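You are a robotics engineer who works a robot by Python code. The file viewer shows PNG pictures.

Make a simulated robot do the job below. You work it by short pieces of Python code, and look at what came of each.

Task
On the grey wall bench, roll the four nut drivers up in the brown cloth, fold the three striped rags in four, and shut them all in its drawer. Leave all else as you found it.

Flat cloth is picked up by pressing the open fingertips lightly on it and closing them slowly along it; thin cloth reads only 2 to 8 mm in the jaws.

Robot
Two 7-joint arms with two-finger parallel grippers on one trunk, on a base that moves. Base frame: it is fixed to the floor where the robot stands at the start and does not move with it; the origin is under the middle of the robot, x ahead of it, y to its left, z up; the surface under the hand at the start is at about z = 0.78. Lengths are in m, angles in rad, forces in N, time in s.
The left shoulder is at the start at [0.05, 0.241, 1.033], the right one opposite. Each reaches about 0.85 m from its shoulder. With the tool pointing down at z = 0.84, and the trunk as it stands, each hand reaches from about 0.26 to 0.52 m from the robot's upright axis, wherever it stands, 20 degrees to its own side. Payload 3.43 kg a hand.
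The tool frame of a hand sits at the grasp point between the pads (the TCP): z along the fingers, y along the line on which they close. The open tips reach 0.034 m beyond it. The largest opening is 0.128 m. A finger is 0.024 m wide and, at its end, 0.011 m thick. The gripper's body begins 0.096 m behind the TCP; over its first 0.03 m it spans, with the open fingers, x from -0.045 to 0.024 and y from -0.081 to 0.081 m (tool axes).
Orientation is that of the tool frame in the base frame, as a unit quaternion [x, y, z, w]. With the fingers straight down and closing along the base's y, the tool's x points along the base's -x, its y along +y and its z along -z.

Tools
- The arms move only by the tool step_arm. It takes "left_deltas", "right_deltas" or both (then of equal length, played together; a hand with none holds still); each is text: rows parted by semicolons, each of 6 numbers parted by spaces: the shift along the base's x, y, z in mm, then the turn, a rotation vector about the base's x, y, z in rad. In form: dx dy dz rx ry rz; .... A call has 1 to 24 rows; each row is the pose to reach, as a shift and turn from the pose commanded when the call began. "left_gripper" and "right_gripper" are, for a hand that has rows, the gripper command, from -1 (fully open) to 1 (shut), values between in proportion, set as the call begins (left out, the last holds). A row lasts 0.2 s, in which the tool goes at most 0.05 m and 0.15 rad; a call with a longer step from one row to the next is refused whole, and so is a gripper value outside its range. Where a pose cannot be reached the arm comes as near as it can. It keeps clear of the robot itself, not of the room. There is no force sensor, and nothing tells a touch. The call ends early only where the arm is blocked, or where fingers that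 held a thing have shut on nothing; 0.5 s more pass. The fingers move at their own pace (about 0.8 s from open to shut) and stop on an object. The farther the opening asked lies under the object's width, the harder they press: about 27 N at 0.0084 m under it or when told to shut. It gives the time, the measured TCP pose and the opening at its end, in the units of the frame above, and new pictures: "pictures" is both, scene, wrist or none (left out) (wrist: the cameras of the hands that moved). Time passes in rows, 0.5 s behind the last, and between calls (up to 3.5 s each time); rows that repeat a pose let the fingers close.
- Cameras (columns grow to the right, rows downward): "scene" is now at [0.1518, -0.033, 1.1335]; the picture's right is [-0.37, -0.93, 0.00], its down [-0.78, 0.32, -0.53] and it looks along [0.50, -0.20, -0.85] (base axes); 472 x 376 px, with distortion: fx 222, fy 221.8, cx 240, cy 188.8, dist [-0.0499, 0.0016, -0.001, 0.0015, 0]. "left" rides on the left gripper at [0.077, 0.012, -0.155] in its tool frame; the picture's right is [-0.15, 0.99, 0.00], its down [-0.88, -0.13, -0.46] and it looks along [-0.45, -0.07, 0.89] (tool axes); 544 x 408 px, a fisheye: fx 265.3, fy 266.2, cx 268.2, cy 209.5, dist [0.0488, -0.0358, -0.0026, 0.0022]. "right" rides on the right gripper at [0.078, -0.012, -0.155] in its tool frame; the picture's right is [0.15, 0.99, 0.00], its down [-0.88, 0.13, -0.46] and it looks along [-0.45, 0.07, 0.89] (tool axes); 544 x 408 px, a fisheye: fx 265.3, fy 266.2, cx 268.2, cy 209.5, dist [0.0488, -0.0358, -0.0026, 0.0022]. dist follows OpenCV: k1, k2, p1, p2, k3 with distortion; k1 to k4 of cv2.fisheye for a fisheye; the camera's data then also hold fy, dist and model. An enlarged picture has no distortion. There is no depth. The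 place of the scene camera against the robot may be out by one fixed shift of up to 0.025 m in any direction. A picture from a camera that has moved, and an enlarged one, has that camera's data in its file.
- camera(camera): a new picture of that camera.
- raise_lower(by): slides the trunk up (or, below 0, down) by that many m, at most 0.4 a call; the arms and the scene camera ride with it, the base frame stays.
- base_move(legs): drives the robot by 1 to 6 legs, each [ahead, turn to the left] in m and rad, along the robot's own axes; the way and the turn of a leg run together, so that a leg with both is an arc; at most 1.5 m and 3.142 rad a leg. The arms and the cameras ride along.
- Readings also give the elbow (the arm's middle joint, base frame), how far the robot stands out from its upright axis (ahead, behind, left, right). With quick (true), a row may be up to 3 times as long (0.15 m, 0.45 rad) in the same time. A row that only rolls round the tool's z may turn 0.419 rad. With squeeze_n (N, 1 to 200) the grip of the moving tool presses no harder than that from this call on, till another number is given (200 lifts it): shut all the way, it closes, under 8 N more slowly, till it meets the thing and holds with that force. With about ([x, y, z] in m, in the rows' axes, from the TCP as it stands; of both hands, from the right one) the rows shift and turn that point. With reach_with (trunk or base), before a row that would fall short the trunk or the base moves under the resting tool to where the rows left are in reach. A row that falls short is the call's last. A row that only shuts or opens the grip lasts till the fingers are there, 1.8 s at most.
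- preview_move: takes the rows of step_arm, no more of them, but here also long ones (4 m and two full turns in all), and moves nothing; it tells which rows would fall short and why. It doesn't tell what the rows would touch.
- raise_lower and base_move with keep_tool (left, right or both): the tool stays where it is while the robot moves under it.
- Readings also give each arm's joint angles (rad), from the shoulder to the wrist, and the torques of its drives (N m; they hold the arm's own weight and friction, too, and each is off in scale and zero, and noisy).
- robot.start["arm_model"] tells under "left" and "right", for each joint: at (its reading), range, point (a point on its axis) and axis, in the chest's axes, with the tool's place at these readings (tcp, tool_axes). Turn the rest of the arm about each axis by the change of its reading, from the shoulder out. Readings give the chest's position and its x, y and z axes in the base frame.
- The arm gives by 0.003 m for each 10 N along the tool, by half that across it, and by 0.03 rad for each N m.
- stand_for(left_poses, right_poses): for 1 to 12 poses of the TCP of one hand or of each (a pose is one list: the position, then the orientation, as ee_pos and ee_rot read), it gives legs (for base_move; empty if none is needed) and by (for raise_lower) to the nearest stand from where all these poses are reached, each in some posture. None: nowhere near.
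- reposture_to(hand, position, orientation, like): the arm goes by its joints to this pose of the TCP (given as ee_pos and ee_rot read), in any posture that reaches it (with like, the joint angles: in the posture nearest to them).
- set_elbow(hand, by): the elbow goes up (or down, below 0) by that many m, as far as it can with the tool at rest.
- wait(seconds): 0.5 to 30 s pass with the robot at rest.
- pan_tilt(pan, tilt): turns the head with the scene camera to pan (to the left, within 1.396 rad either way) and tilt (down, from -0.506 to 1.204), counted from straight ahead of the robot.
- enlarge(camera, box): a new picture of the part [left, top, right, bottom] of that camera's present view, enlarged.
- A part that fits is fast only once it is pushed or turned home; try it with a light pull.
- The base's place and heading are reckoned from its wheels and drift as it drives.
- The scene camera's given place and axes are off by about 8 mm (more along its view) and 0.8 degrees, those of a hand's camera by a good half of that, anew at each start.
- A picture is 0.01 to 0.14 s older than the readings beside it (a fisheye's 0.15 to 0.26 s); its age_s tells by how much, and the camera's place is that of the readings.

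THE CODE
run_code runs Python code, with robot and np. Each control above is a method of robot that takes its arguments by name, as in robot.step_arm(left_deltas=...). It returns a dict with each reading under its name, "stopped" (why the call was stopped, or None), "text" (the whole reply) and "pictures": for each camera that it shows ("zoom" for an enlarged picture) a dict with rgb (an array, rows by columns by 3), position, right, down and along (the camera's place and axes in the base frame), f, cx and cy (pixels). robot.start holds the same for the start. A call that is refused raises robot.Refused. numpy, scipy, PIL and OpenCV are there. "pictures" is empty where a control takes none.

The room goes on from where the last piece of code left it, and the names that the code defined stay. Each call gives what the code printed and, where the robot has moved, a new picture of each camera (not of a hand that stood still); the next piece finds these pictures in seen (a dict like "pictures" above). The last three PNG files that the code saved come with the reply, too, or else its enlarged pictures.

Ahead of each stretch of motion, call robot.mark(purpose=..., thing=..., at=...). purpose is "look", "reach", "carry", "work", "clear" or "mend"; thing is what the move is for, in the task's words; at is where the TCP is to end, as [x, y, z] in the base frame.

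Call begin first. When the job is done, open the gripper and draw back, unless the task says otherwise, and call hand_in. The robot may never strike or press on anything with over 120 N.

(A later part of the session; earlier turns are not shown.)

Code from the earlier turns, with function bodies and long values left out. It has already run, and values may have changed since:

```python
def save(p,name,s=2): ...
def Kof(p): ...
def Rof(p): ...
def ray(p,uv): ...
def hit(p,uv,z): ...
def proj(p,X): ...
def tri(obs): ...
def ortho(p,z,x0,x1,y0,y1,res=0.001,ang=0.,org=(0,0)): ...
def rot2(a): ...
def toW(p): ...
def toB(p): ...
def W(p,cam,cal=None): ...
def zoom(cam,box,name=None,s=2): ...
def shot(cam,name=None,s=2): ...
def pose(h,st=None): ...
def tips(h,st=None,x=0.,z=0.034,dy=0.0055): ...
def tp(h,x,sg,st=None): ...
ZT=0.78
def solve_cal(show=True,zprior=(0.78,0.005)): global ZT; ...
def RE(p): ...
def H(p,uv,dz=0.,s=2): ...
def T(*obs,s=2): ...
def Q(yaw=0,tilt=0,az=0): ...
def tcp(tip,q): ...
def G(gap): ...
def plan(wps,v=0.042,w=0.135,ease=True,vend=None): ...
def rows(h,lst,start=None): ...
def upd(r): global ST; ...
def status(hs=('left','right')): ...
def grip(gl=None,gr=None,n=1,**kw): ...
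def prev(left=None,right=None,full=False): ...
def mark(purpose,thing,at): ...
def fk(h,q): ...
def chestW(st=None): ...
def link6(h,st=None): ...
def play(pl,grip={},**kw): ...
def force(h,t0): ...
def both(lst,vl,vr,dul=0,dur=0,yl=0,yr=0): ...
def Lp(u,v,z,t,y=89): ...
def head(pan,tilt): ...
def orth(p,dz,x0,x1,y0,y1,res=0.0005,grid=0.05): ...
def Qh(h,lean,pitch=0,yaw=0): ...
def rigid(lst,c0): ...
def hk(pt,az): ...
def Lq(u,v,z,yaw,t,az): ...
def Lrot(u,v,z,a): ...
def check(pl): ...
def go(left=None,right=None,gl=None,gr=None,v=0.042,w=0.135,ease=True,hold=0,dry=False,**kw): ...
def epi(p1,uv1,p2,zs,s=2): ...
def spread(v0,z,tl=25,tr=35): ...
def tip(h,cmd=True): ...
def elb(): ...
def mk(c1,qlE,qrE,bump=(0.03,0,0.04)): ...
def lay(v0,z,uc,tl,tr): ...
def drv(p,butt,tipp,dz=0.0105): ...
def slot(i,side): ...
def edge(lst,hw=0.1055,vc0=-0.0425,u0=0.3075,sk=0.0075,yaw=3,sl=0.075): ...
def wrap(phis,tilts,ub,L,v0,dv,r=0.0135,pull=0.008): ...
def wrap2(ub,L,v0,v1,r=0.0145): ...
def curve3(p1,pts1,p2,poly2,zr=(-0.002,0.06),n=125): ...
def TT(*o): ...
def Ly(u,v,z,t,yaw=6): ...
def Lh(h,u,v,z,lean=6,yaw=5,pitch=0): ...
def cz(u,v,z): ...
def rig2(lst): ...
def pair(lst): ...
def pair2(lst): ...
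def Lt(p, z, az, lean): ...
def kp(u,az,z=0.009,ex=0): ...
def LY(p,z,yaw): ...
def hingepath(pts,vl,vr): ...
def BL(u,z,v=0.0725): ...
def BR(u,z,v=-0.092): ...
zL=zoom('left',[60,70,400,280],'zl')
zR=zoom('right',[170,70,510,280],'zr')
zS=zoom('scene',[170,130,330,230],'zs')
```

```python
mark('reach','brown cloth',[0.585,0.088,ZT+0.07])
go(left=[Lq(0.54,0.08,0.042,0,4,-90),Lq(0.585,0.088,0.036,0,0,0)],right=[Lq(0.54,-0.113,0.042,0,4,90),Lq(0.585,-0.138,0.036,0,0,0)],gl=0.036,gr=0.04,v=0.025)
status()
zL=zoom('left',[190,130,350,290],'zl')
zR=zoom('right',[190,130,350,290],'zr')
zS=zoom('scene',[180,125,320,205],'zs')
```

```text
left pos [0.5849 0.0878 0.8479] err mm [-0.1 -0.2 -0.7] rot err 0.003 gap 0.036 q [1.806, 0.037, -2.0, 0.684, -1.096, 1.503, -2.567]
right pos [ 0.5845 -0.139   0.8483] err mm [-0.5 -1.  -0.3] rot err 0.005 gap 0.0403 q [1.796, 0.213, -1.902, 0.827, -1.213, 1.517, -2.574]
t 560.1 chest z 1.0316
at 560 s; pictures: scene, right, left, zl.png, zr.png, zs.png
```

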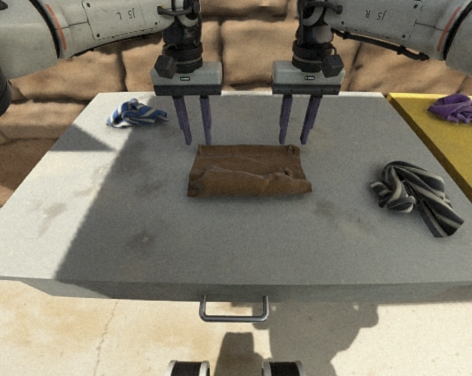

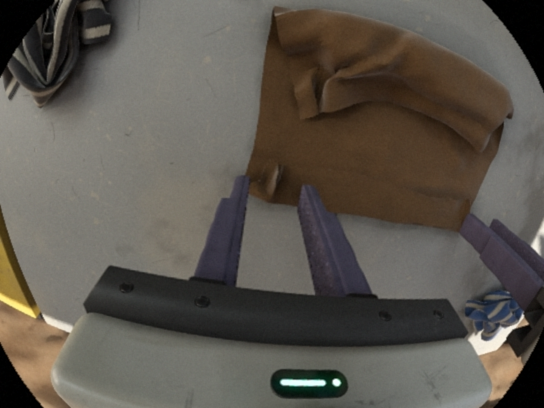

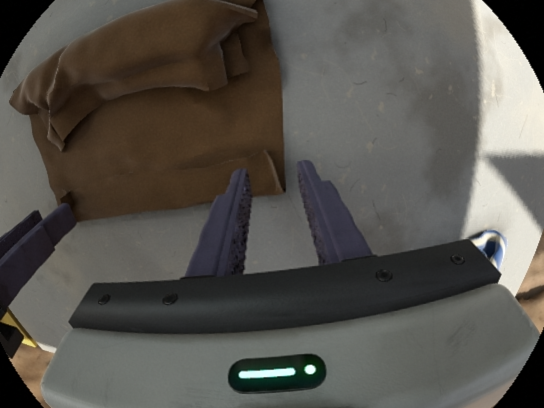

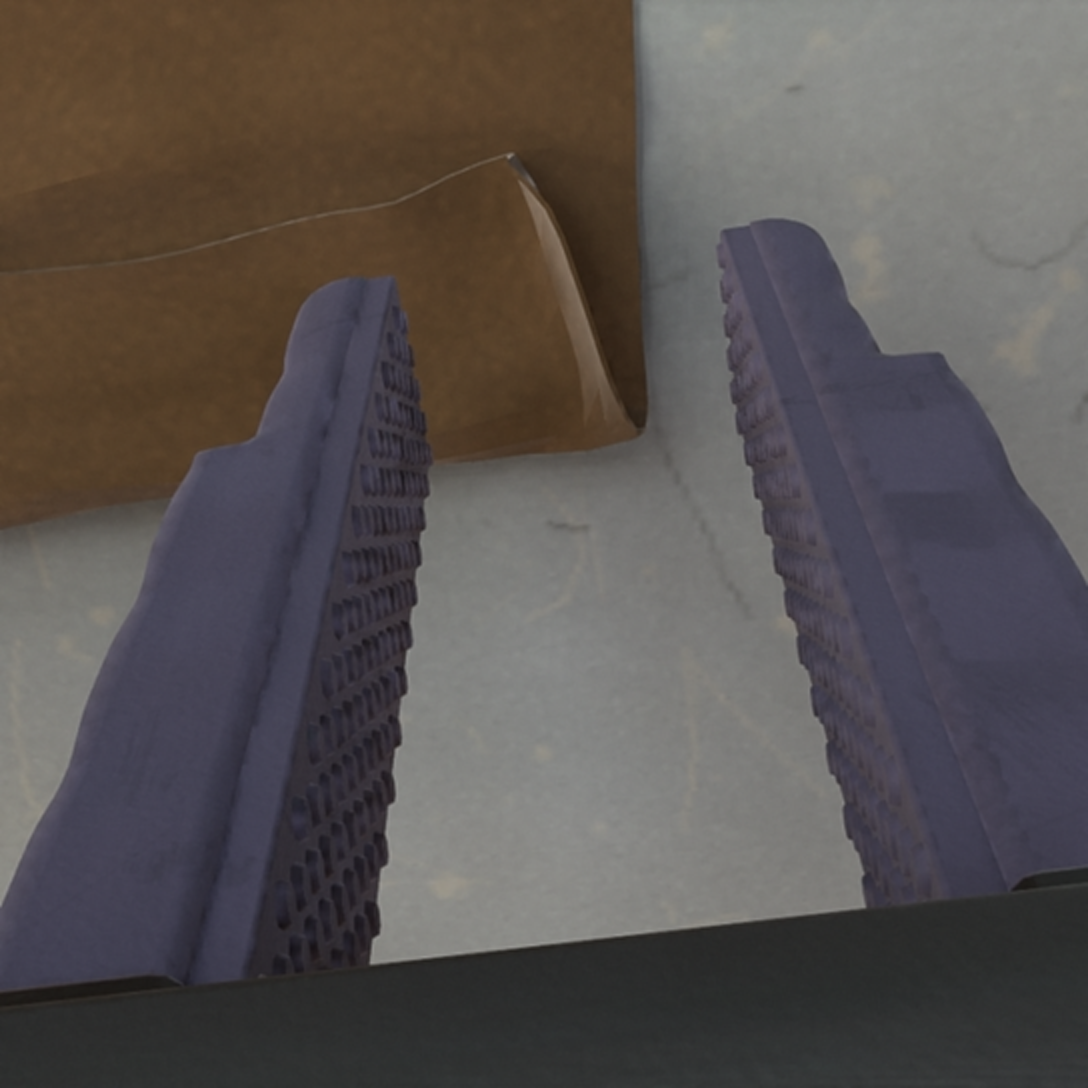

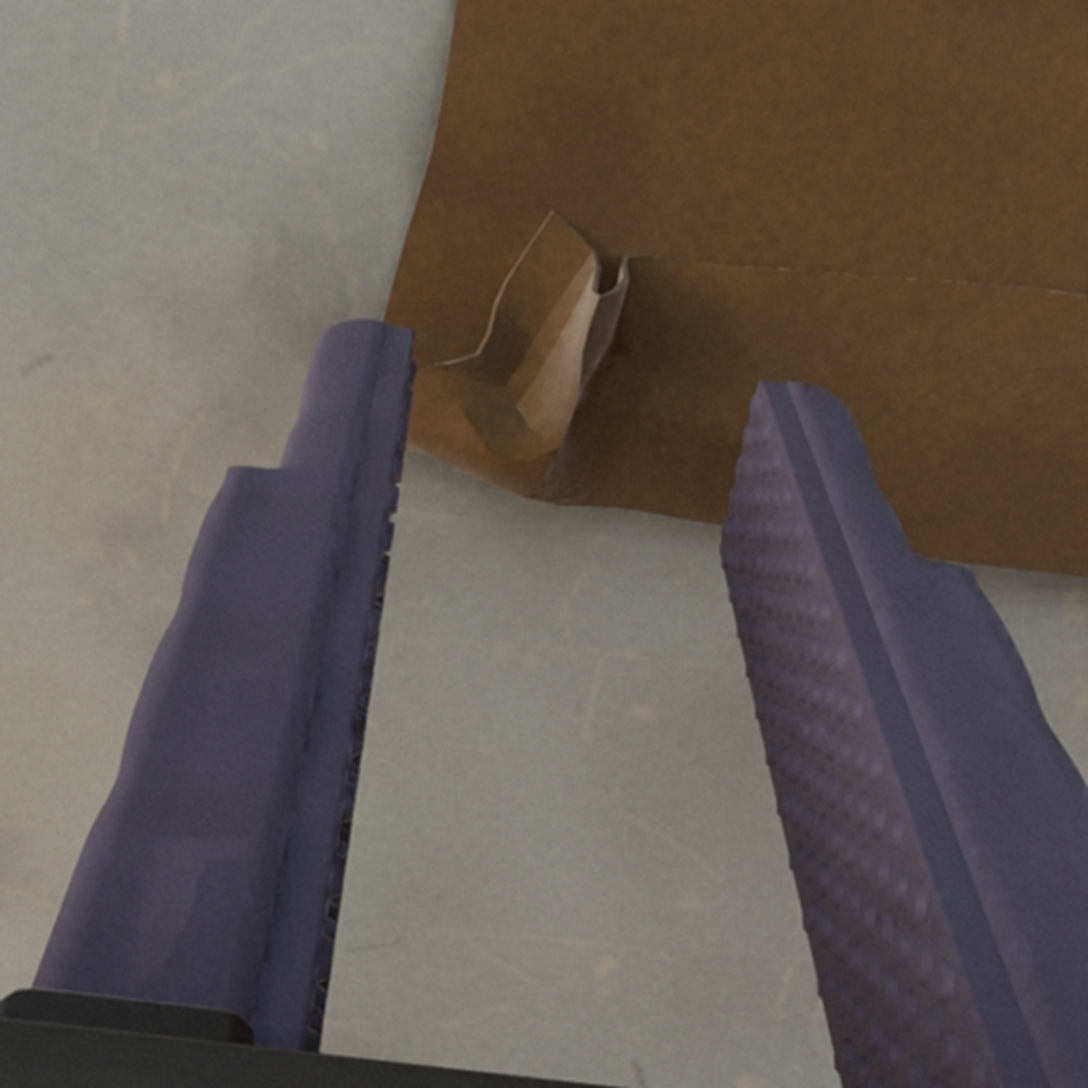

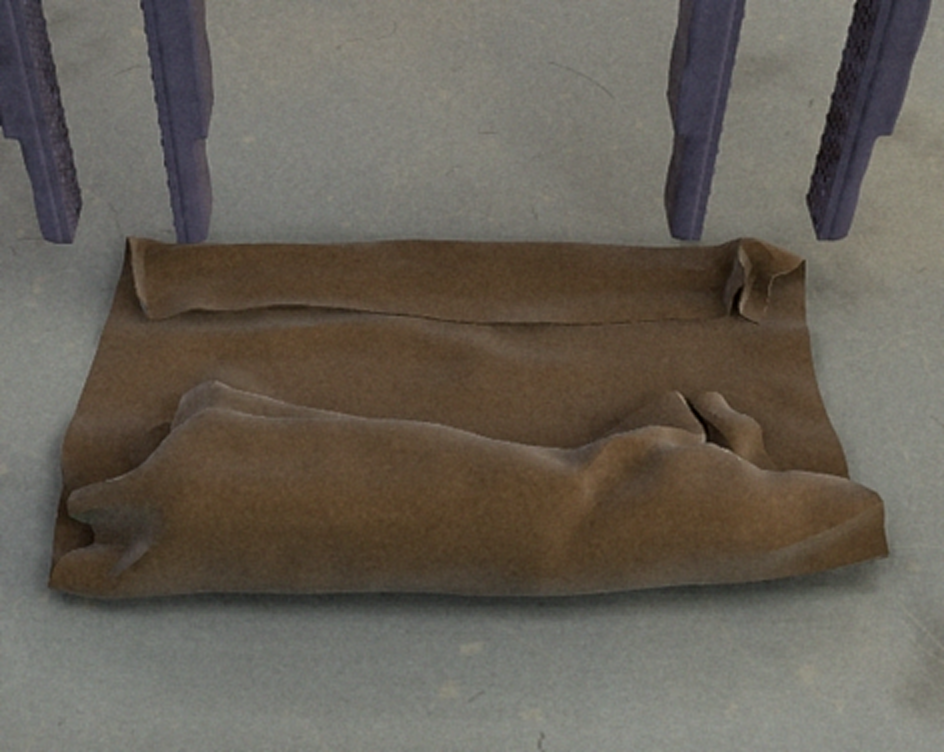

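```python
z1=zoom('scene',[194,141,214,165],'z1')
z2=zoom('scene',[281,141,305,165],'z2')
print('L foot',TT((zS,(149,319)),(zL,(512,154))),'L crest',TT((zS,(134,290)),(zL,(524,184))),'L far',TT((zS,(127,238)),(zL,(641,430))))
print('R corner',TT((zS,(756,323)),(zR,(552,211))),'R inner foot',TT((zS,(727,318)),(zR,(627,257))),'crest',TT((zS,(744,285)),(zR,(605,293))))
```

```text
L foot (array([0.5703, 0.0834, 0.0029]), array([0.3, 0.3])) L crest (array([0.5701, 0.0859, 0.0175]), array([1.3, 1.3])) L far (array([0.6078, 0.0951, 0.0113]), array([0.2, 0.2]))
R corner (array([ 0.5669, -0.1428,  0.0024]), array([0.7, 0.7])) R inner foot (array([ 0.5717, -0.1322,  0.0012]), array([0.1, 0.1])) crest (array([ 0.5722, -0.136 ,  0.0165]), array([0.1, 0.1]))
at 560 s; pictures: z1.png, z2.png
```

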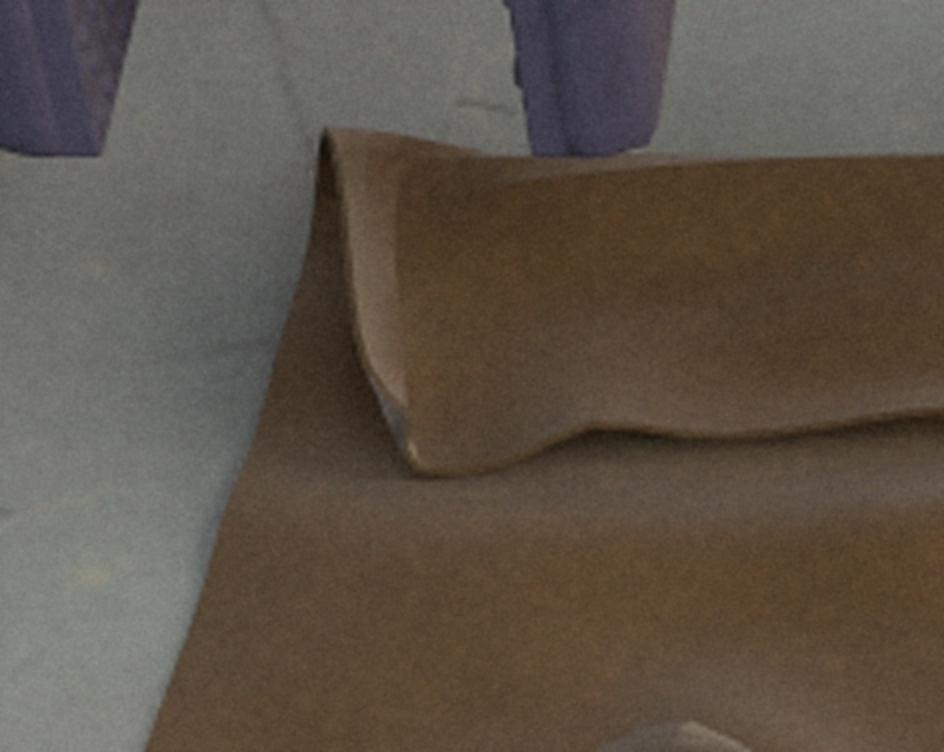

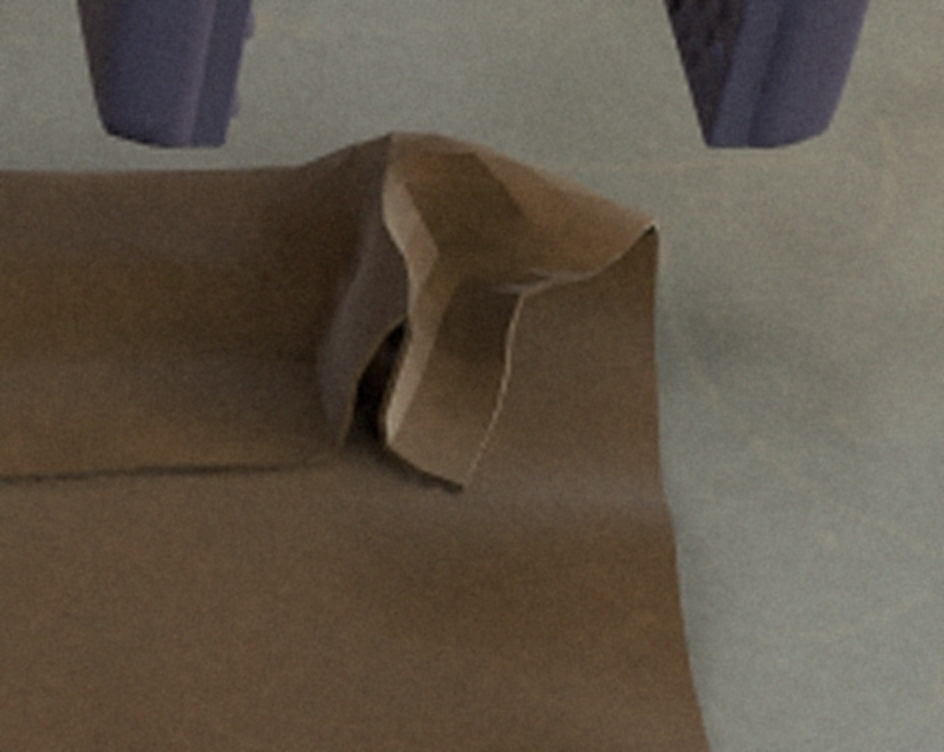

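```python
mark('reach','brown cloth',[0.581,0.0865,ZT+0.039])
go(left=[LY((0.5815,0.0868),0.018,8),LY((0.5812,0.0866),0.0048,10)],right=[LY((0.5825,-0.1372),0.02,-4),LY((0.5822,-0.1368),0.0055,-5)],gl=0.024,gr=0.026,v=[0.014,0.008])
grip(gl=0,gr=0,squeeze_n=12)
grip(gl=0,gr=0,squeeze_n=200)
status()
mark('work','brown cloth',[0.38,0.084,ZT+0.04])
go(left=[Lq(0.581,0.0845,0.02,6,0,0),Lq(0.578,0.084,0.06,0,4,0)],right=[Lq(0.582,-0.135,0.02,-3,0,0),Lq(0.578,-0.1345,0.06,0,4,0)],v=0.016)
status()
zL=zoom('left',[40,0,400,280],'zl')
zR=zoom('right',[170,0,530,280],'zr')
zS=zoom('scene',[180,115,320,205],'zs')
```

```text
left pos [0.5816 0.0865 0.8172] err mm [ 0.4 -0.1 -0.2] rot err 0.003 gap 0.0014 q [1.785, 0.051, -2.061, 0.745, -1.066, 1.421, -2.367]
right pos [ 0.5822 -0.1372  0.8187] err mm [ 0.  -0.4  0.6] rot err 0.003 gap 0.0022 q [1.768, 0.216, -1.955, 0.864, -1.197, 1.447, -2.468]
t 564.7 chest z 1.0318
left pos [0.5762 0.0841 0.8726] err mm [0.6 0.1 0.1] rot err 0.004 gap 0.0014 q [1.904, 0.106, -2.021, 0.888, -1.098, 1.431, -2.454]
right pos [ 0.5756 -0.1353  0.8729] err mm [-0.1 -0.8  0.4] rot err 0.009 gap 0.0022 q [1.878, 0.278, -1.92, 1.002, -1.218, 1.466, -2.478]
t 566.3 chest z 1.0318
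at 566 s; pictures: scene, right, left, zl.png, zr.png, zs.png
```

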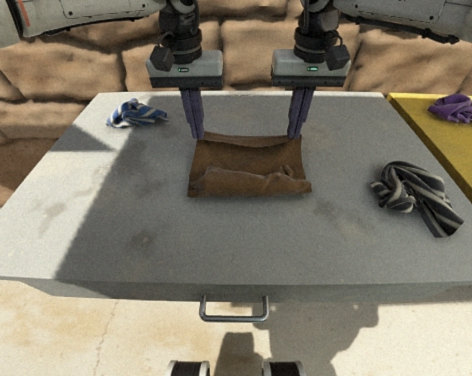

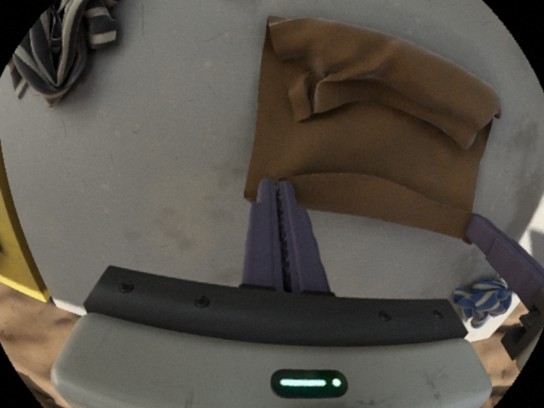

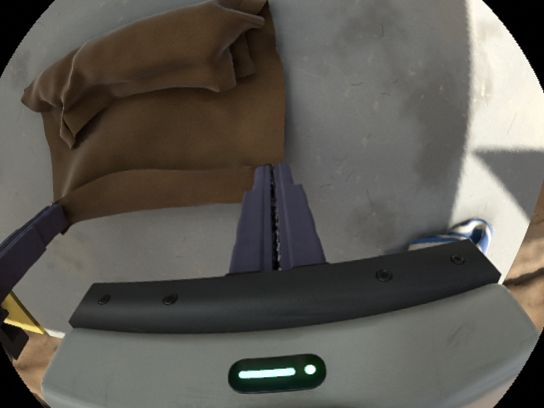

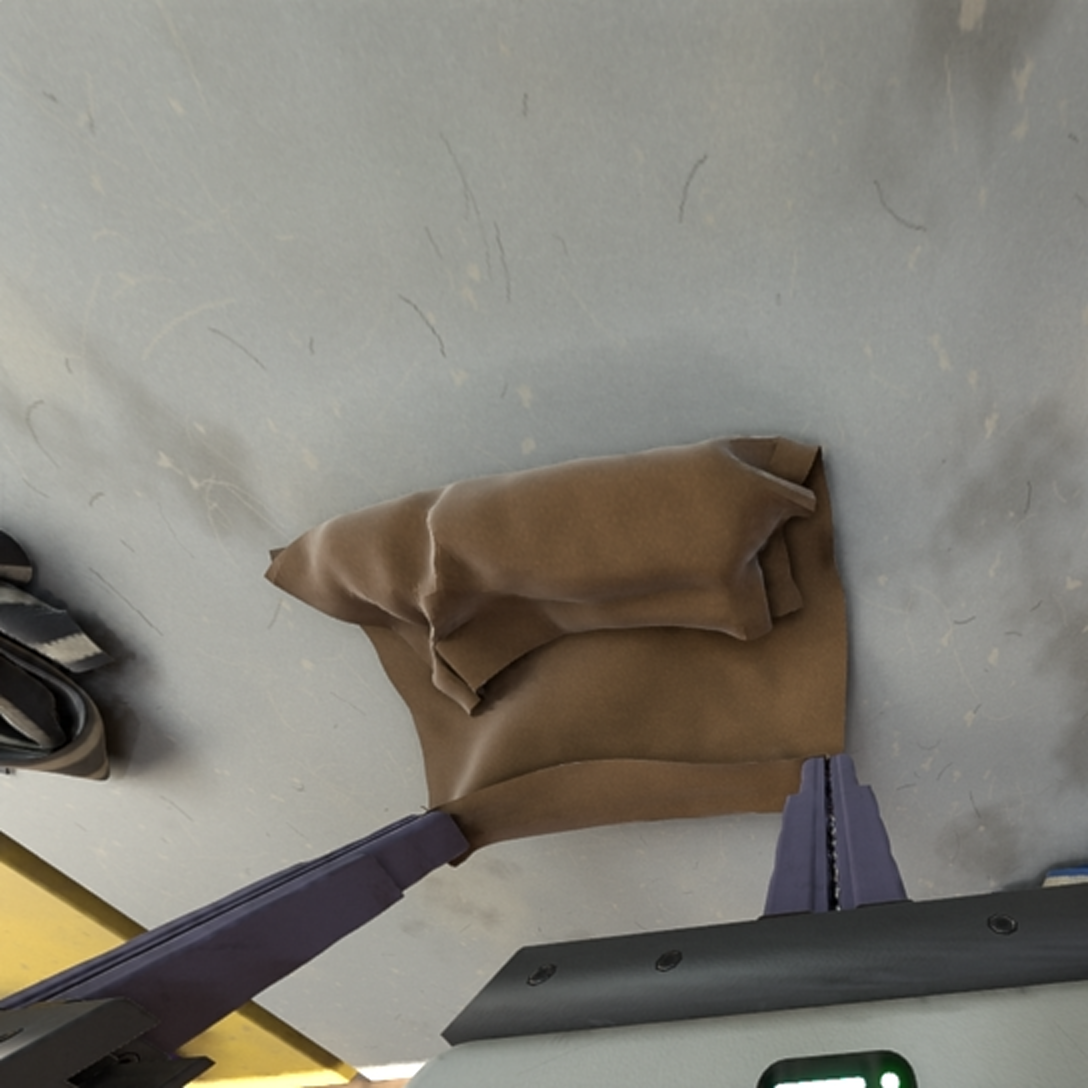

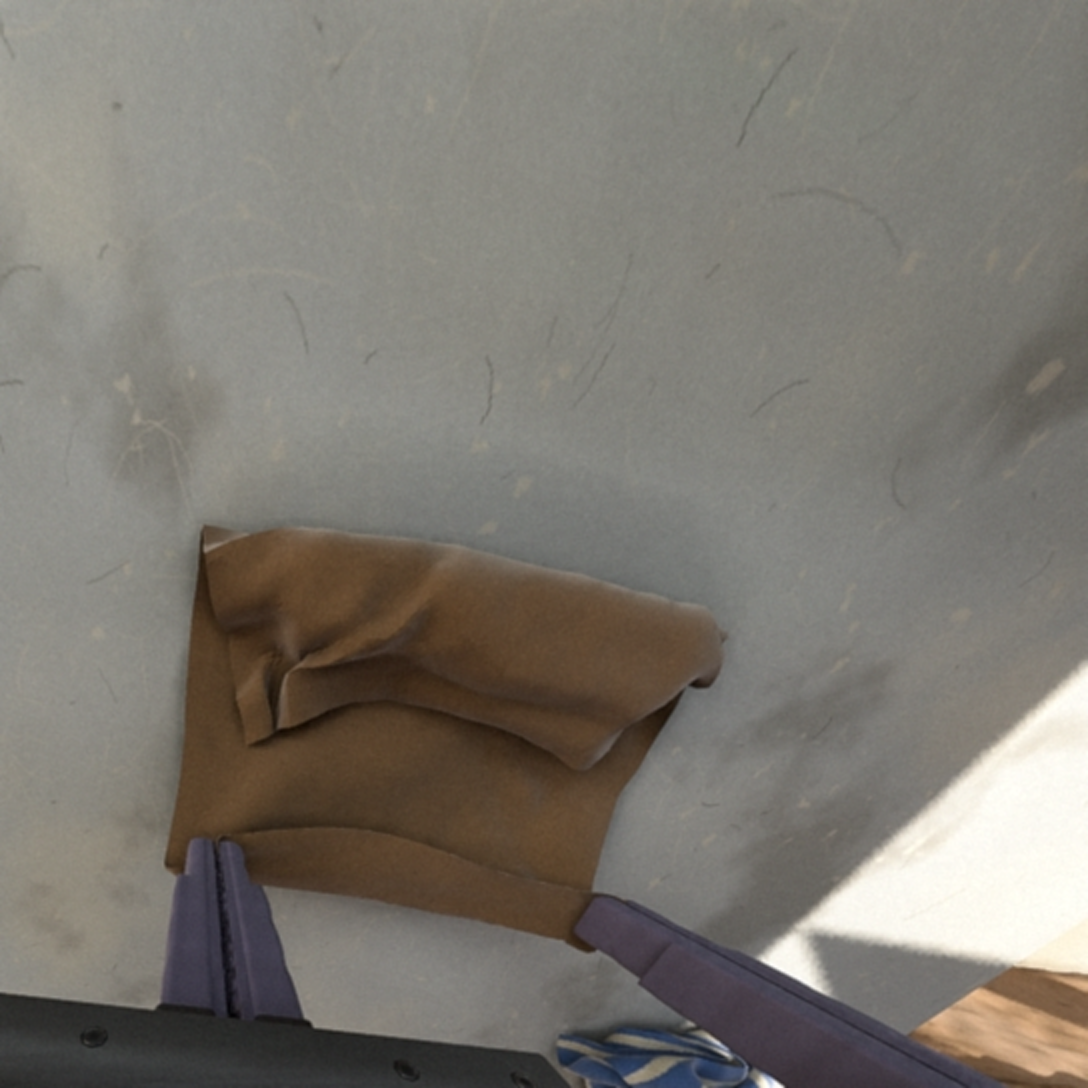

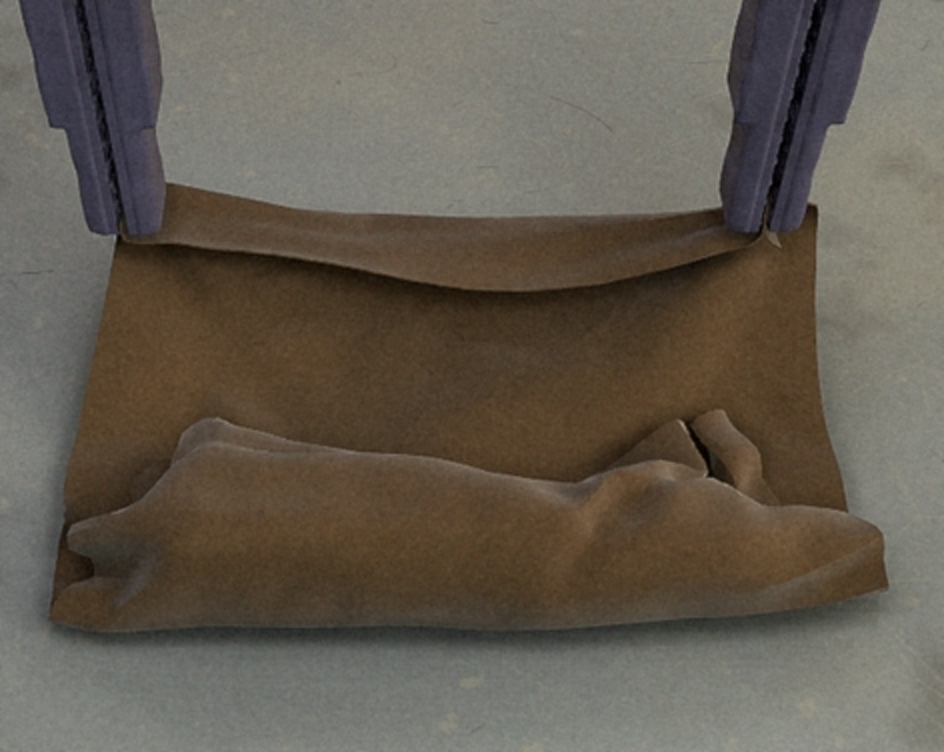

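```python
go(**hingepath([(0.56,0.085,6),(0.50,0.098,9),(0.45,0.105,11),(0.418,0.107,12),(0.398,0.098,12)],0.0862,-0.1365),v=[0.022,0.022,0.02,0.014,0.01])
status()
zL=zoom('left',[40,100,400,290],'zl')
zR=zoom('right',[170,100,530,290],'zr')
zS=zoom('scene',[150,125,350,235],'zs')
```

```text
left pos [0.3793 0.0868 0.9073] err mm [ 0.1  0.6 -0. ] rot err 0.003 gap 0.0014 q [2.318, 0.447, -2.026, 2.004, -1.194, 1.206, -1.765]
right pos [ 0.3793 -0.1368  0.9075] err mm [ 0.1 -0.3  0.2] rot err 0.006 gap 0.0022 q [2.211, 0.675, -1.92, 2.086, -1.307, 1.349, -1.813]
t 569.4 chest z 1.0319
at 569 s; pictures: scene, right, left, zl.png, zr.png, zs.png
```

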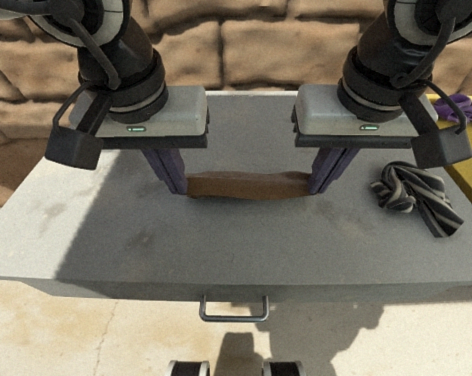

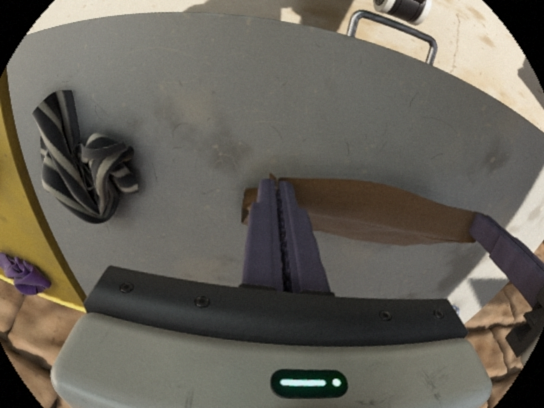

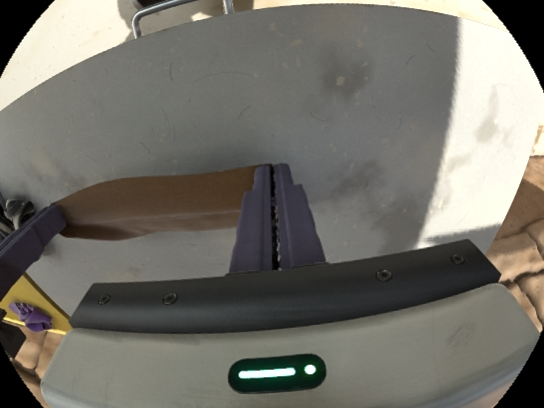

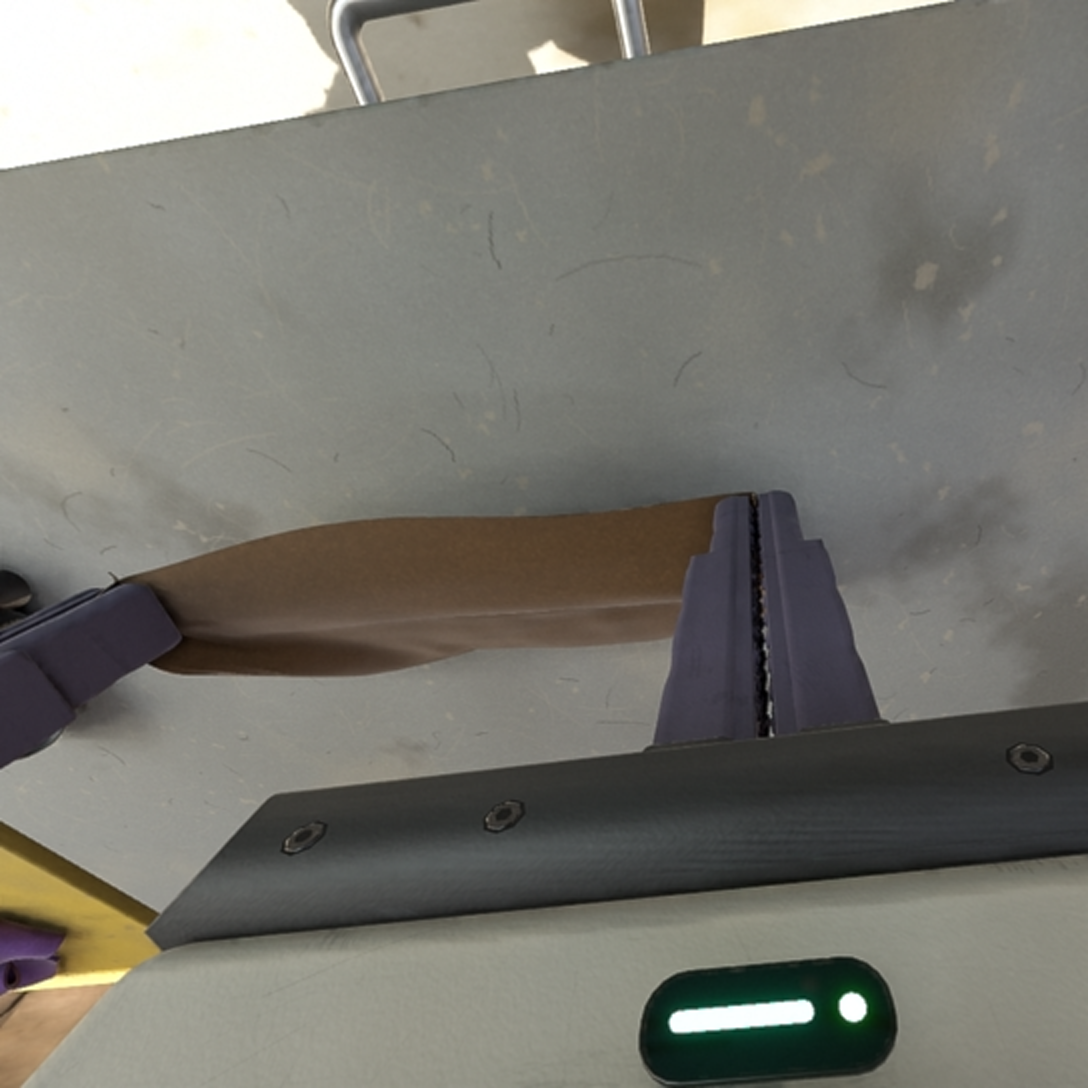

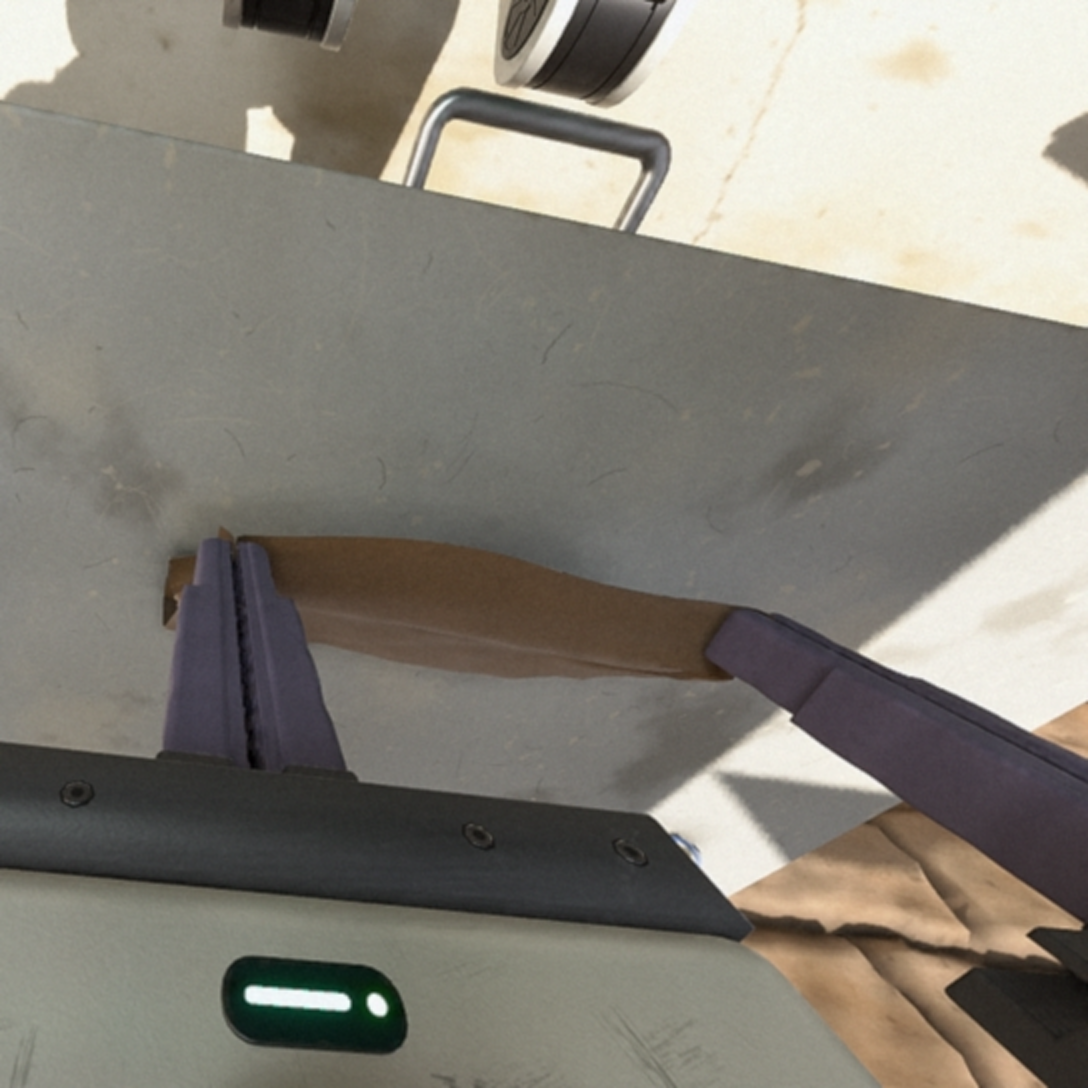

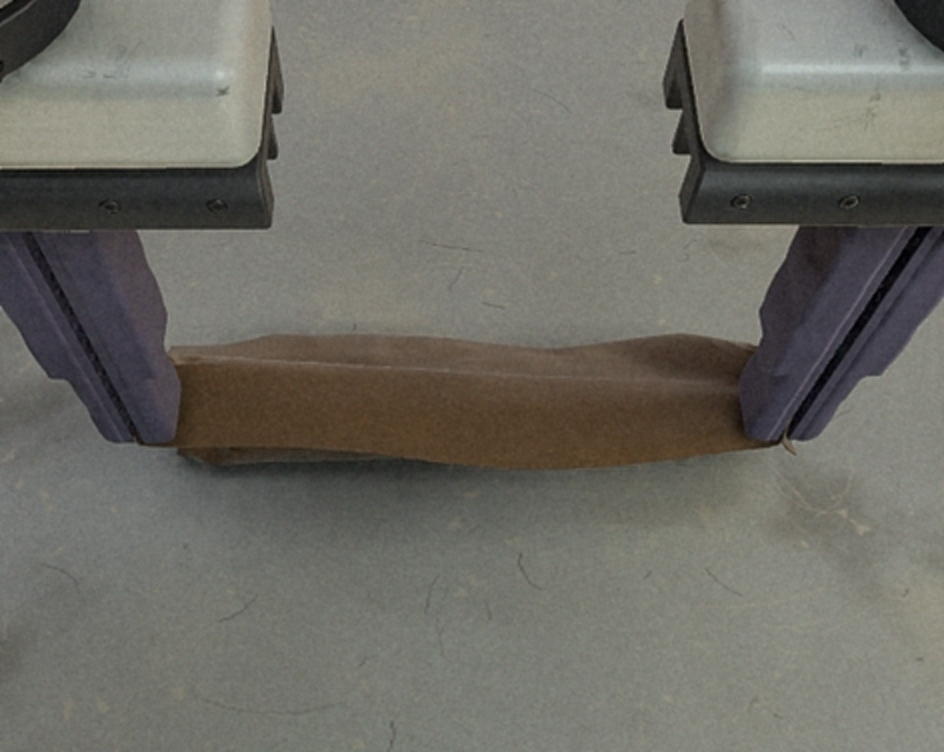

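```python
for z in (0.035,0.045):
    print('z',z)
    print(' S',[tuple(H(zS,uv,z).ravel()[:2].round(3)) for uv in [(220,346),(272,335),(350,335),(430,336),(500,345),(555,349),(620,341),(685,334),(750,346)]])
    print(' L',[tuple(H(zL,uv,z).ravel()[:2].round(3)) for uv in [(670,638),(580,646),(480,650),(420,665),(340,676),(250,675),(170,672)]])
    print(' R',[tuple(H(zR,uv,z).ravel()[:2].round(3)) for uv in [(315,643),(400,663),(500,677),(600,677),(700,679)]])
print('near fold',[tuple(H(zS,uv,0.004).ravel()[:2].round(3)) for uv in [(215,465),(300,462),(370,459)]])
```

```text
z 0.035
 S [(np.float64(0.478), np.float64(0.081)), (np.float64(0.485), np.float64(0.058)), (np.float64(0.485), np.float64(0.023)), (np.float64(0.484), np.float64(-0.014)), (np.float64(0.479), np.float64(-0.046)), (np.float64(0.476), np.float64(-0.071)), (np.float64(0.481), np.float64(-0.101)), (np.float64(0.485), np.float64(-0.131)), (np.float64(0.477), np.float64(-0.159))]
 L [(np.float64(0.486), np.float64(0.031)), (np.float64(0.483), np.float64(-0.016)), (np.float64(0.477), np.float64(-0.067)), (np.float64(0.483), np.float64(-0.103)), (np.float64(0.483), np.float64(-0.148)), (np.float64(0.475), np.float64(-0.193)), (np.float64(0.465), np.float64(-0.231))]
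 R [(np.float64(0.476), np.float64(-0.07)), (np.float64(0.483), np.float64(-0.014)), (np.float64(0.485), np.float64(0.052)), (np.float64(0.475), np.float64(0.112)), (np.float64(0.466), np.float64(0.174))]
z 0.045
 S [(np.float64(0.469), np.float64(0.078)), (np.float64(0.475), np.float64(0.056)), (np.float64(0.475), np.float64(0.021)), (np.float64(0.474), np.float64(-0.014)), (np.float64(0.469), np.float64(-0.045)), (np.float64(0.466), np.float64(-0.069)), (np.float64(0.471), np.float64(-0.098)), (np.float64(0.475), np.float64(-0.127)), (np.float64(0.468), np.float64(-0.155))]
 L [(np.float64(0.477), np.float64(0.034)), (np.float64(0.474), np.float64(-0.011)), (np.float64(0.469), np.float64(-0.06)), (np.float64(0.474), np.float64(-0.094)), (np.float64(0.474), np.float64(-0.137)), (np.float64(0.466), np.float64(-0.18)), (np.float64(0.457), np.float64(-0.217))]
 R [(np.float64(0.467), np.float64(-0.073)), (np.float64(0.474), np.float64(-0.02)), (np.float64(0.475), np.float64(0.043)), (np.float64(0.466), np.float64(0.101)), (np.float64(0.457), np.float64(0.159))]
near fold [(np.float64(0.434), np.float64(0.083)), (np.float64(0.436), np.float64(0.045)), (np.float64(0.437), np.float64(0.013))]
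at 569 s; pictures: none, as the robot has not moved
```

```python
go(**hingepath([(0.384,0.08,11),(0.377,0.055,10),(0.379,0.03,8),(0.388,0.013,6),(0.394,0.008,5)],0.0862,-0.1365),v=[0.012,0.012,0.012,0.008,0.005])
status()
mark('clear','brown cloth',[0.37,0.09,ZT+0.09])
grip(gl=0.024,gr=0.024)
go(left=[Lq(0.379,0.088,0.03,0,4,0),Lq(0.39,0.11,0.08,12,0,0)],right=[Lq(0.379,-0.139,0.03,0,4,0),Lq(0.39,-0.19,0.08,0,0,0)],v=[0.015,0.03])
status()
zL=zoom('left',[60,100,340,290],'zl')
zR=zoom('right',[250,100,530,290],'zr')
zS=zoom('scene',[165,145,335,245],'zs')
```

```text
left pos [0.3796 0.0861 0.8194] err mm [ 0.6 -0.1 -0. ] rot err 0.004 gap 0.0014 q [2.122, 0.398, -2.117, 1.957, -1.267, 1.105, -1.778]
right pos [ 0.3788 -0.1372  0.8199] err mm [-0.3 -0.7  0.5] rot err 0.004 gap 0.0022 q [2.03, 0.634, -2.021, 2.04, -1.393, 1.244, -1.829]
t 572.5 chest z 1.0324
left pos [0.3904 0.1101 0.8925] err mm [ 0.4  0.1 -0.1] rot err 0.006 gap 0.0238 q [2.225, 0.469, -2.059, 1.829, -1.038, 1.304, -1.796]
right pos [ 0.3898 -0.1908  0.8925] err mm [-0.2 -0.8 -0.1] rot err 0.005 gap 0.0241 q [2.14, 0.766, -1.96, 1.916, -1.189, 1.466, -2.089]
t 575.4 chest z 1.0322
at 575 s; pictures: scene, right, left, zl.png, zr.png, zs.png
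```

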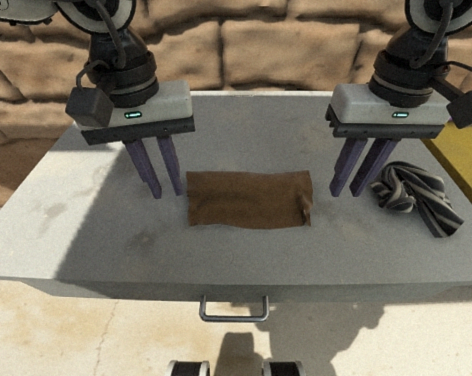

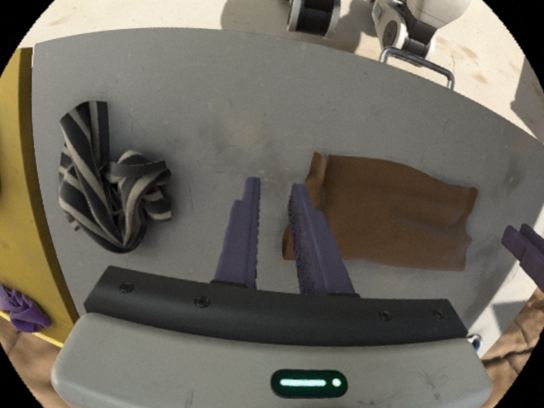

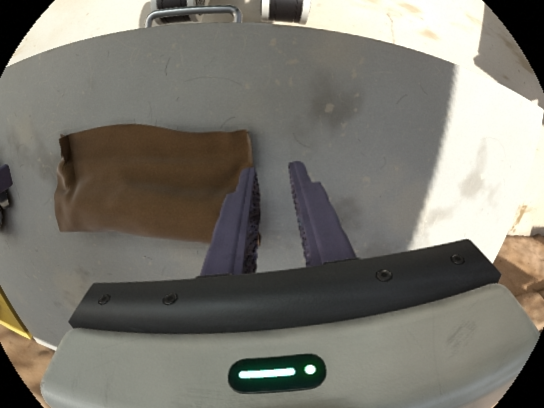

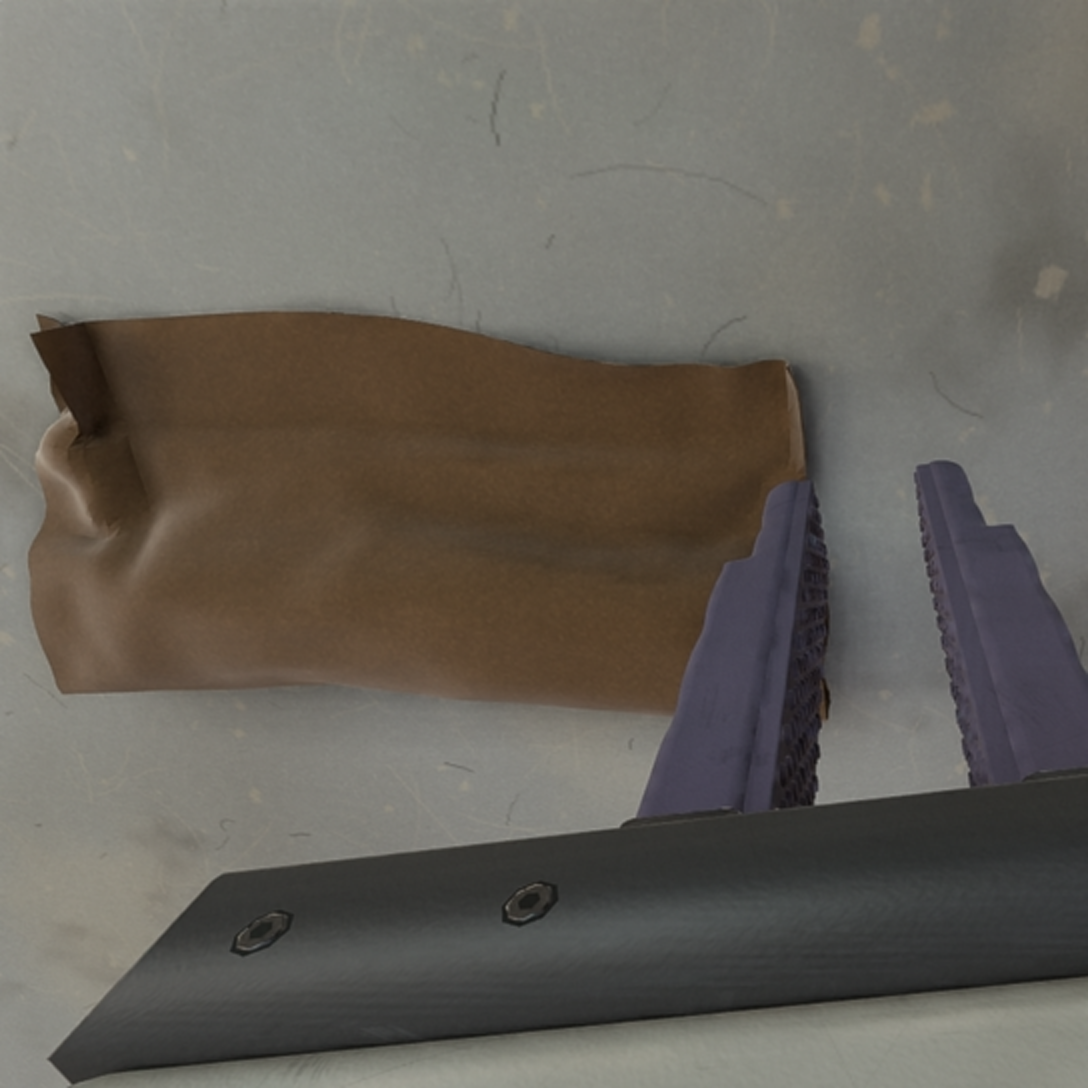

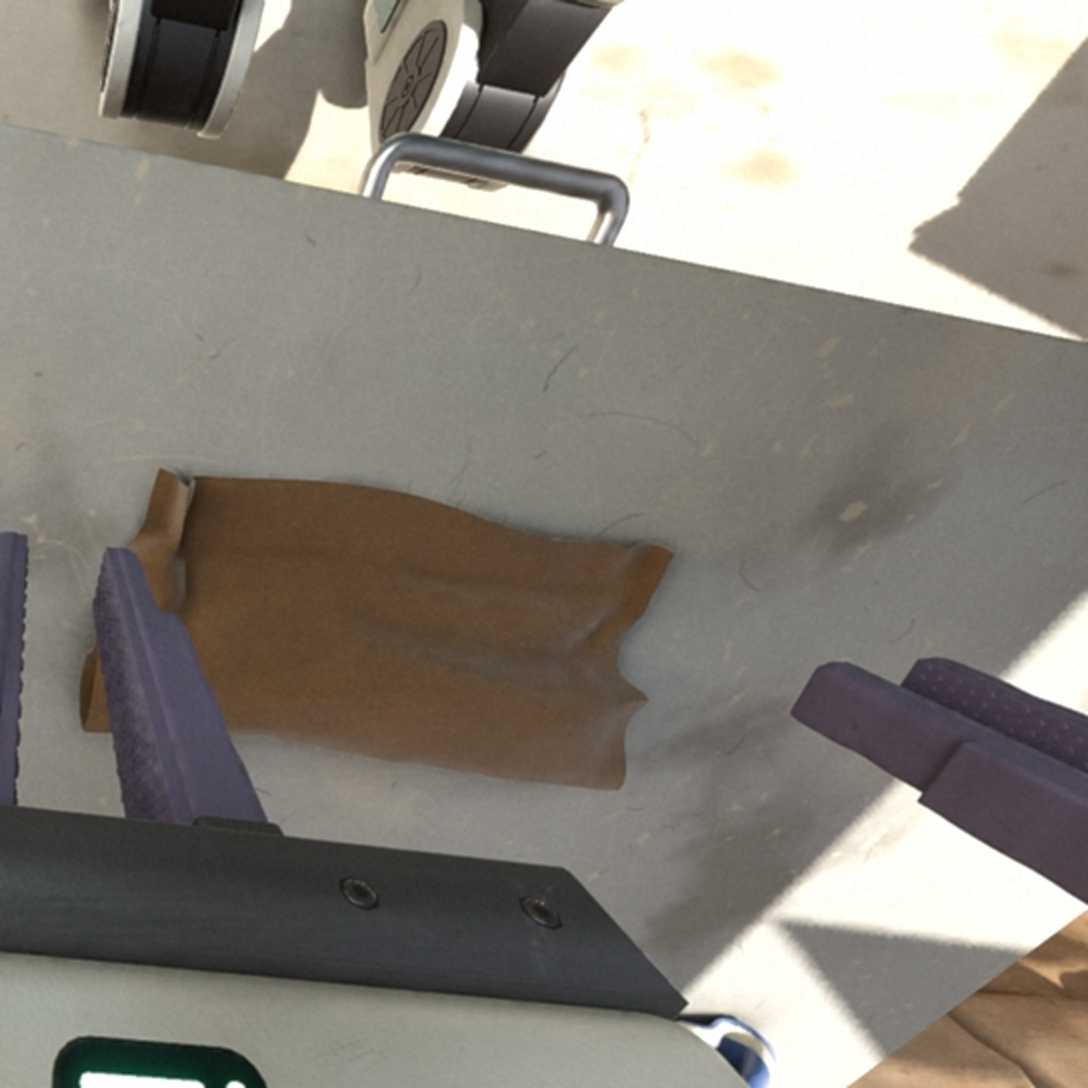

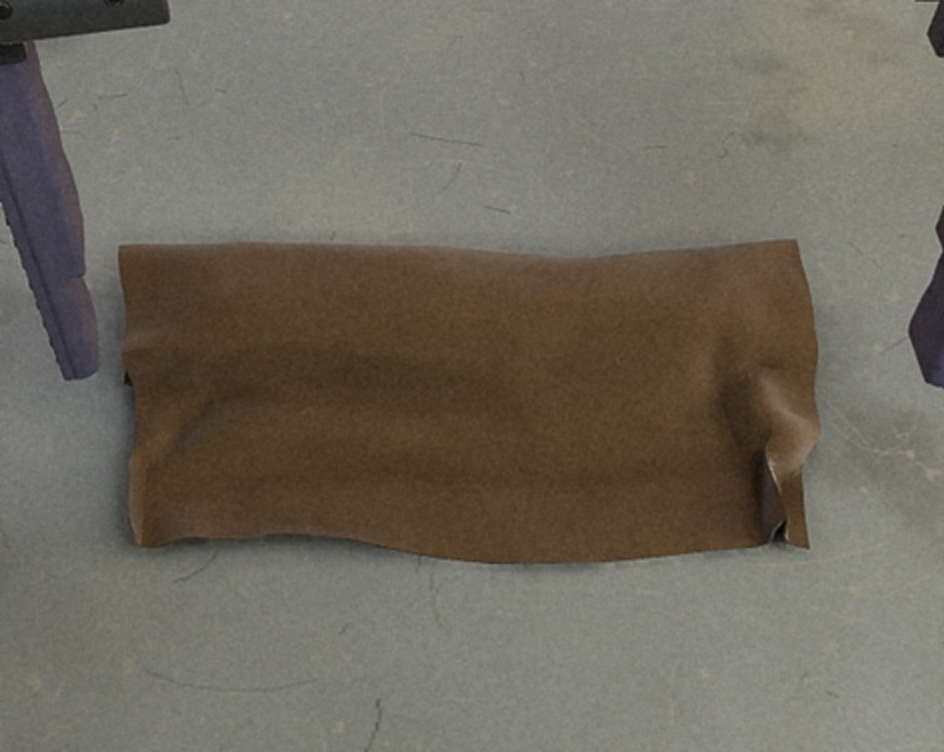

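```python
print('tail',[tuple(np.round(H(zS,uv,0.002).ravel()[:2],3).tolist()) for uv in [(150,546),(300,535),(520,563),(760,546)]])
print('far',[tuple(np.round(H(zS,uv,0.045).ravel()[:2],3).tolist()) for uv in [(120,246),(250,242),(400,247),(560,257),(795,240)]])
mark('reach','roll of nut drivers',[0.459,0.0,ZT+0.04])
go(left=[LY((0.425,0.05),0.09,55),LY((0.459,0.001),0.072,90),LY((0.459,0.0),0.052,90)],gl=0.08,v=[0.04,0.04,0.02])
status(['left'])
zL=zoom('left',[120,0,420,290],'zl')
zS=zoom('scene',[165,145,335,245],'zs')
```

```text
tail [(0.37, 0.081), (0.374, 0.029), (0.363, -0.047), (0.37, -0.131)]
far [(0.475, 0.1), (0.477, 0.051), (0.474, -0.006), (0.468, -0.066), (0.477, -0.155)]
left pos [ 0.459  -0.      0.8645] err mm [ 0.  -0.  -0.1] rot err 0.003 gap 0.0799 q [2.171, -0.01, -2.241, 1.325, -0.764, 1.199, -0.613]
t 578.6 chest z 1.0315
at 579 s; pictures: scene, left, zl.png, zs.png
```

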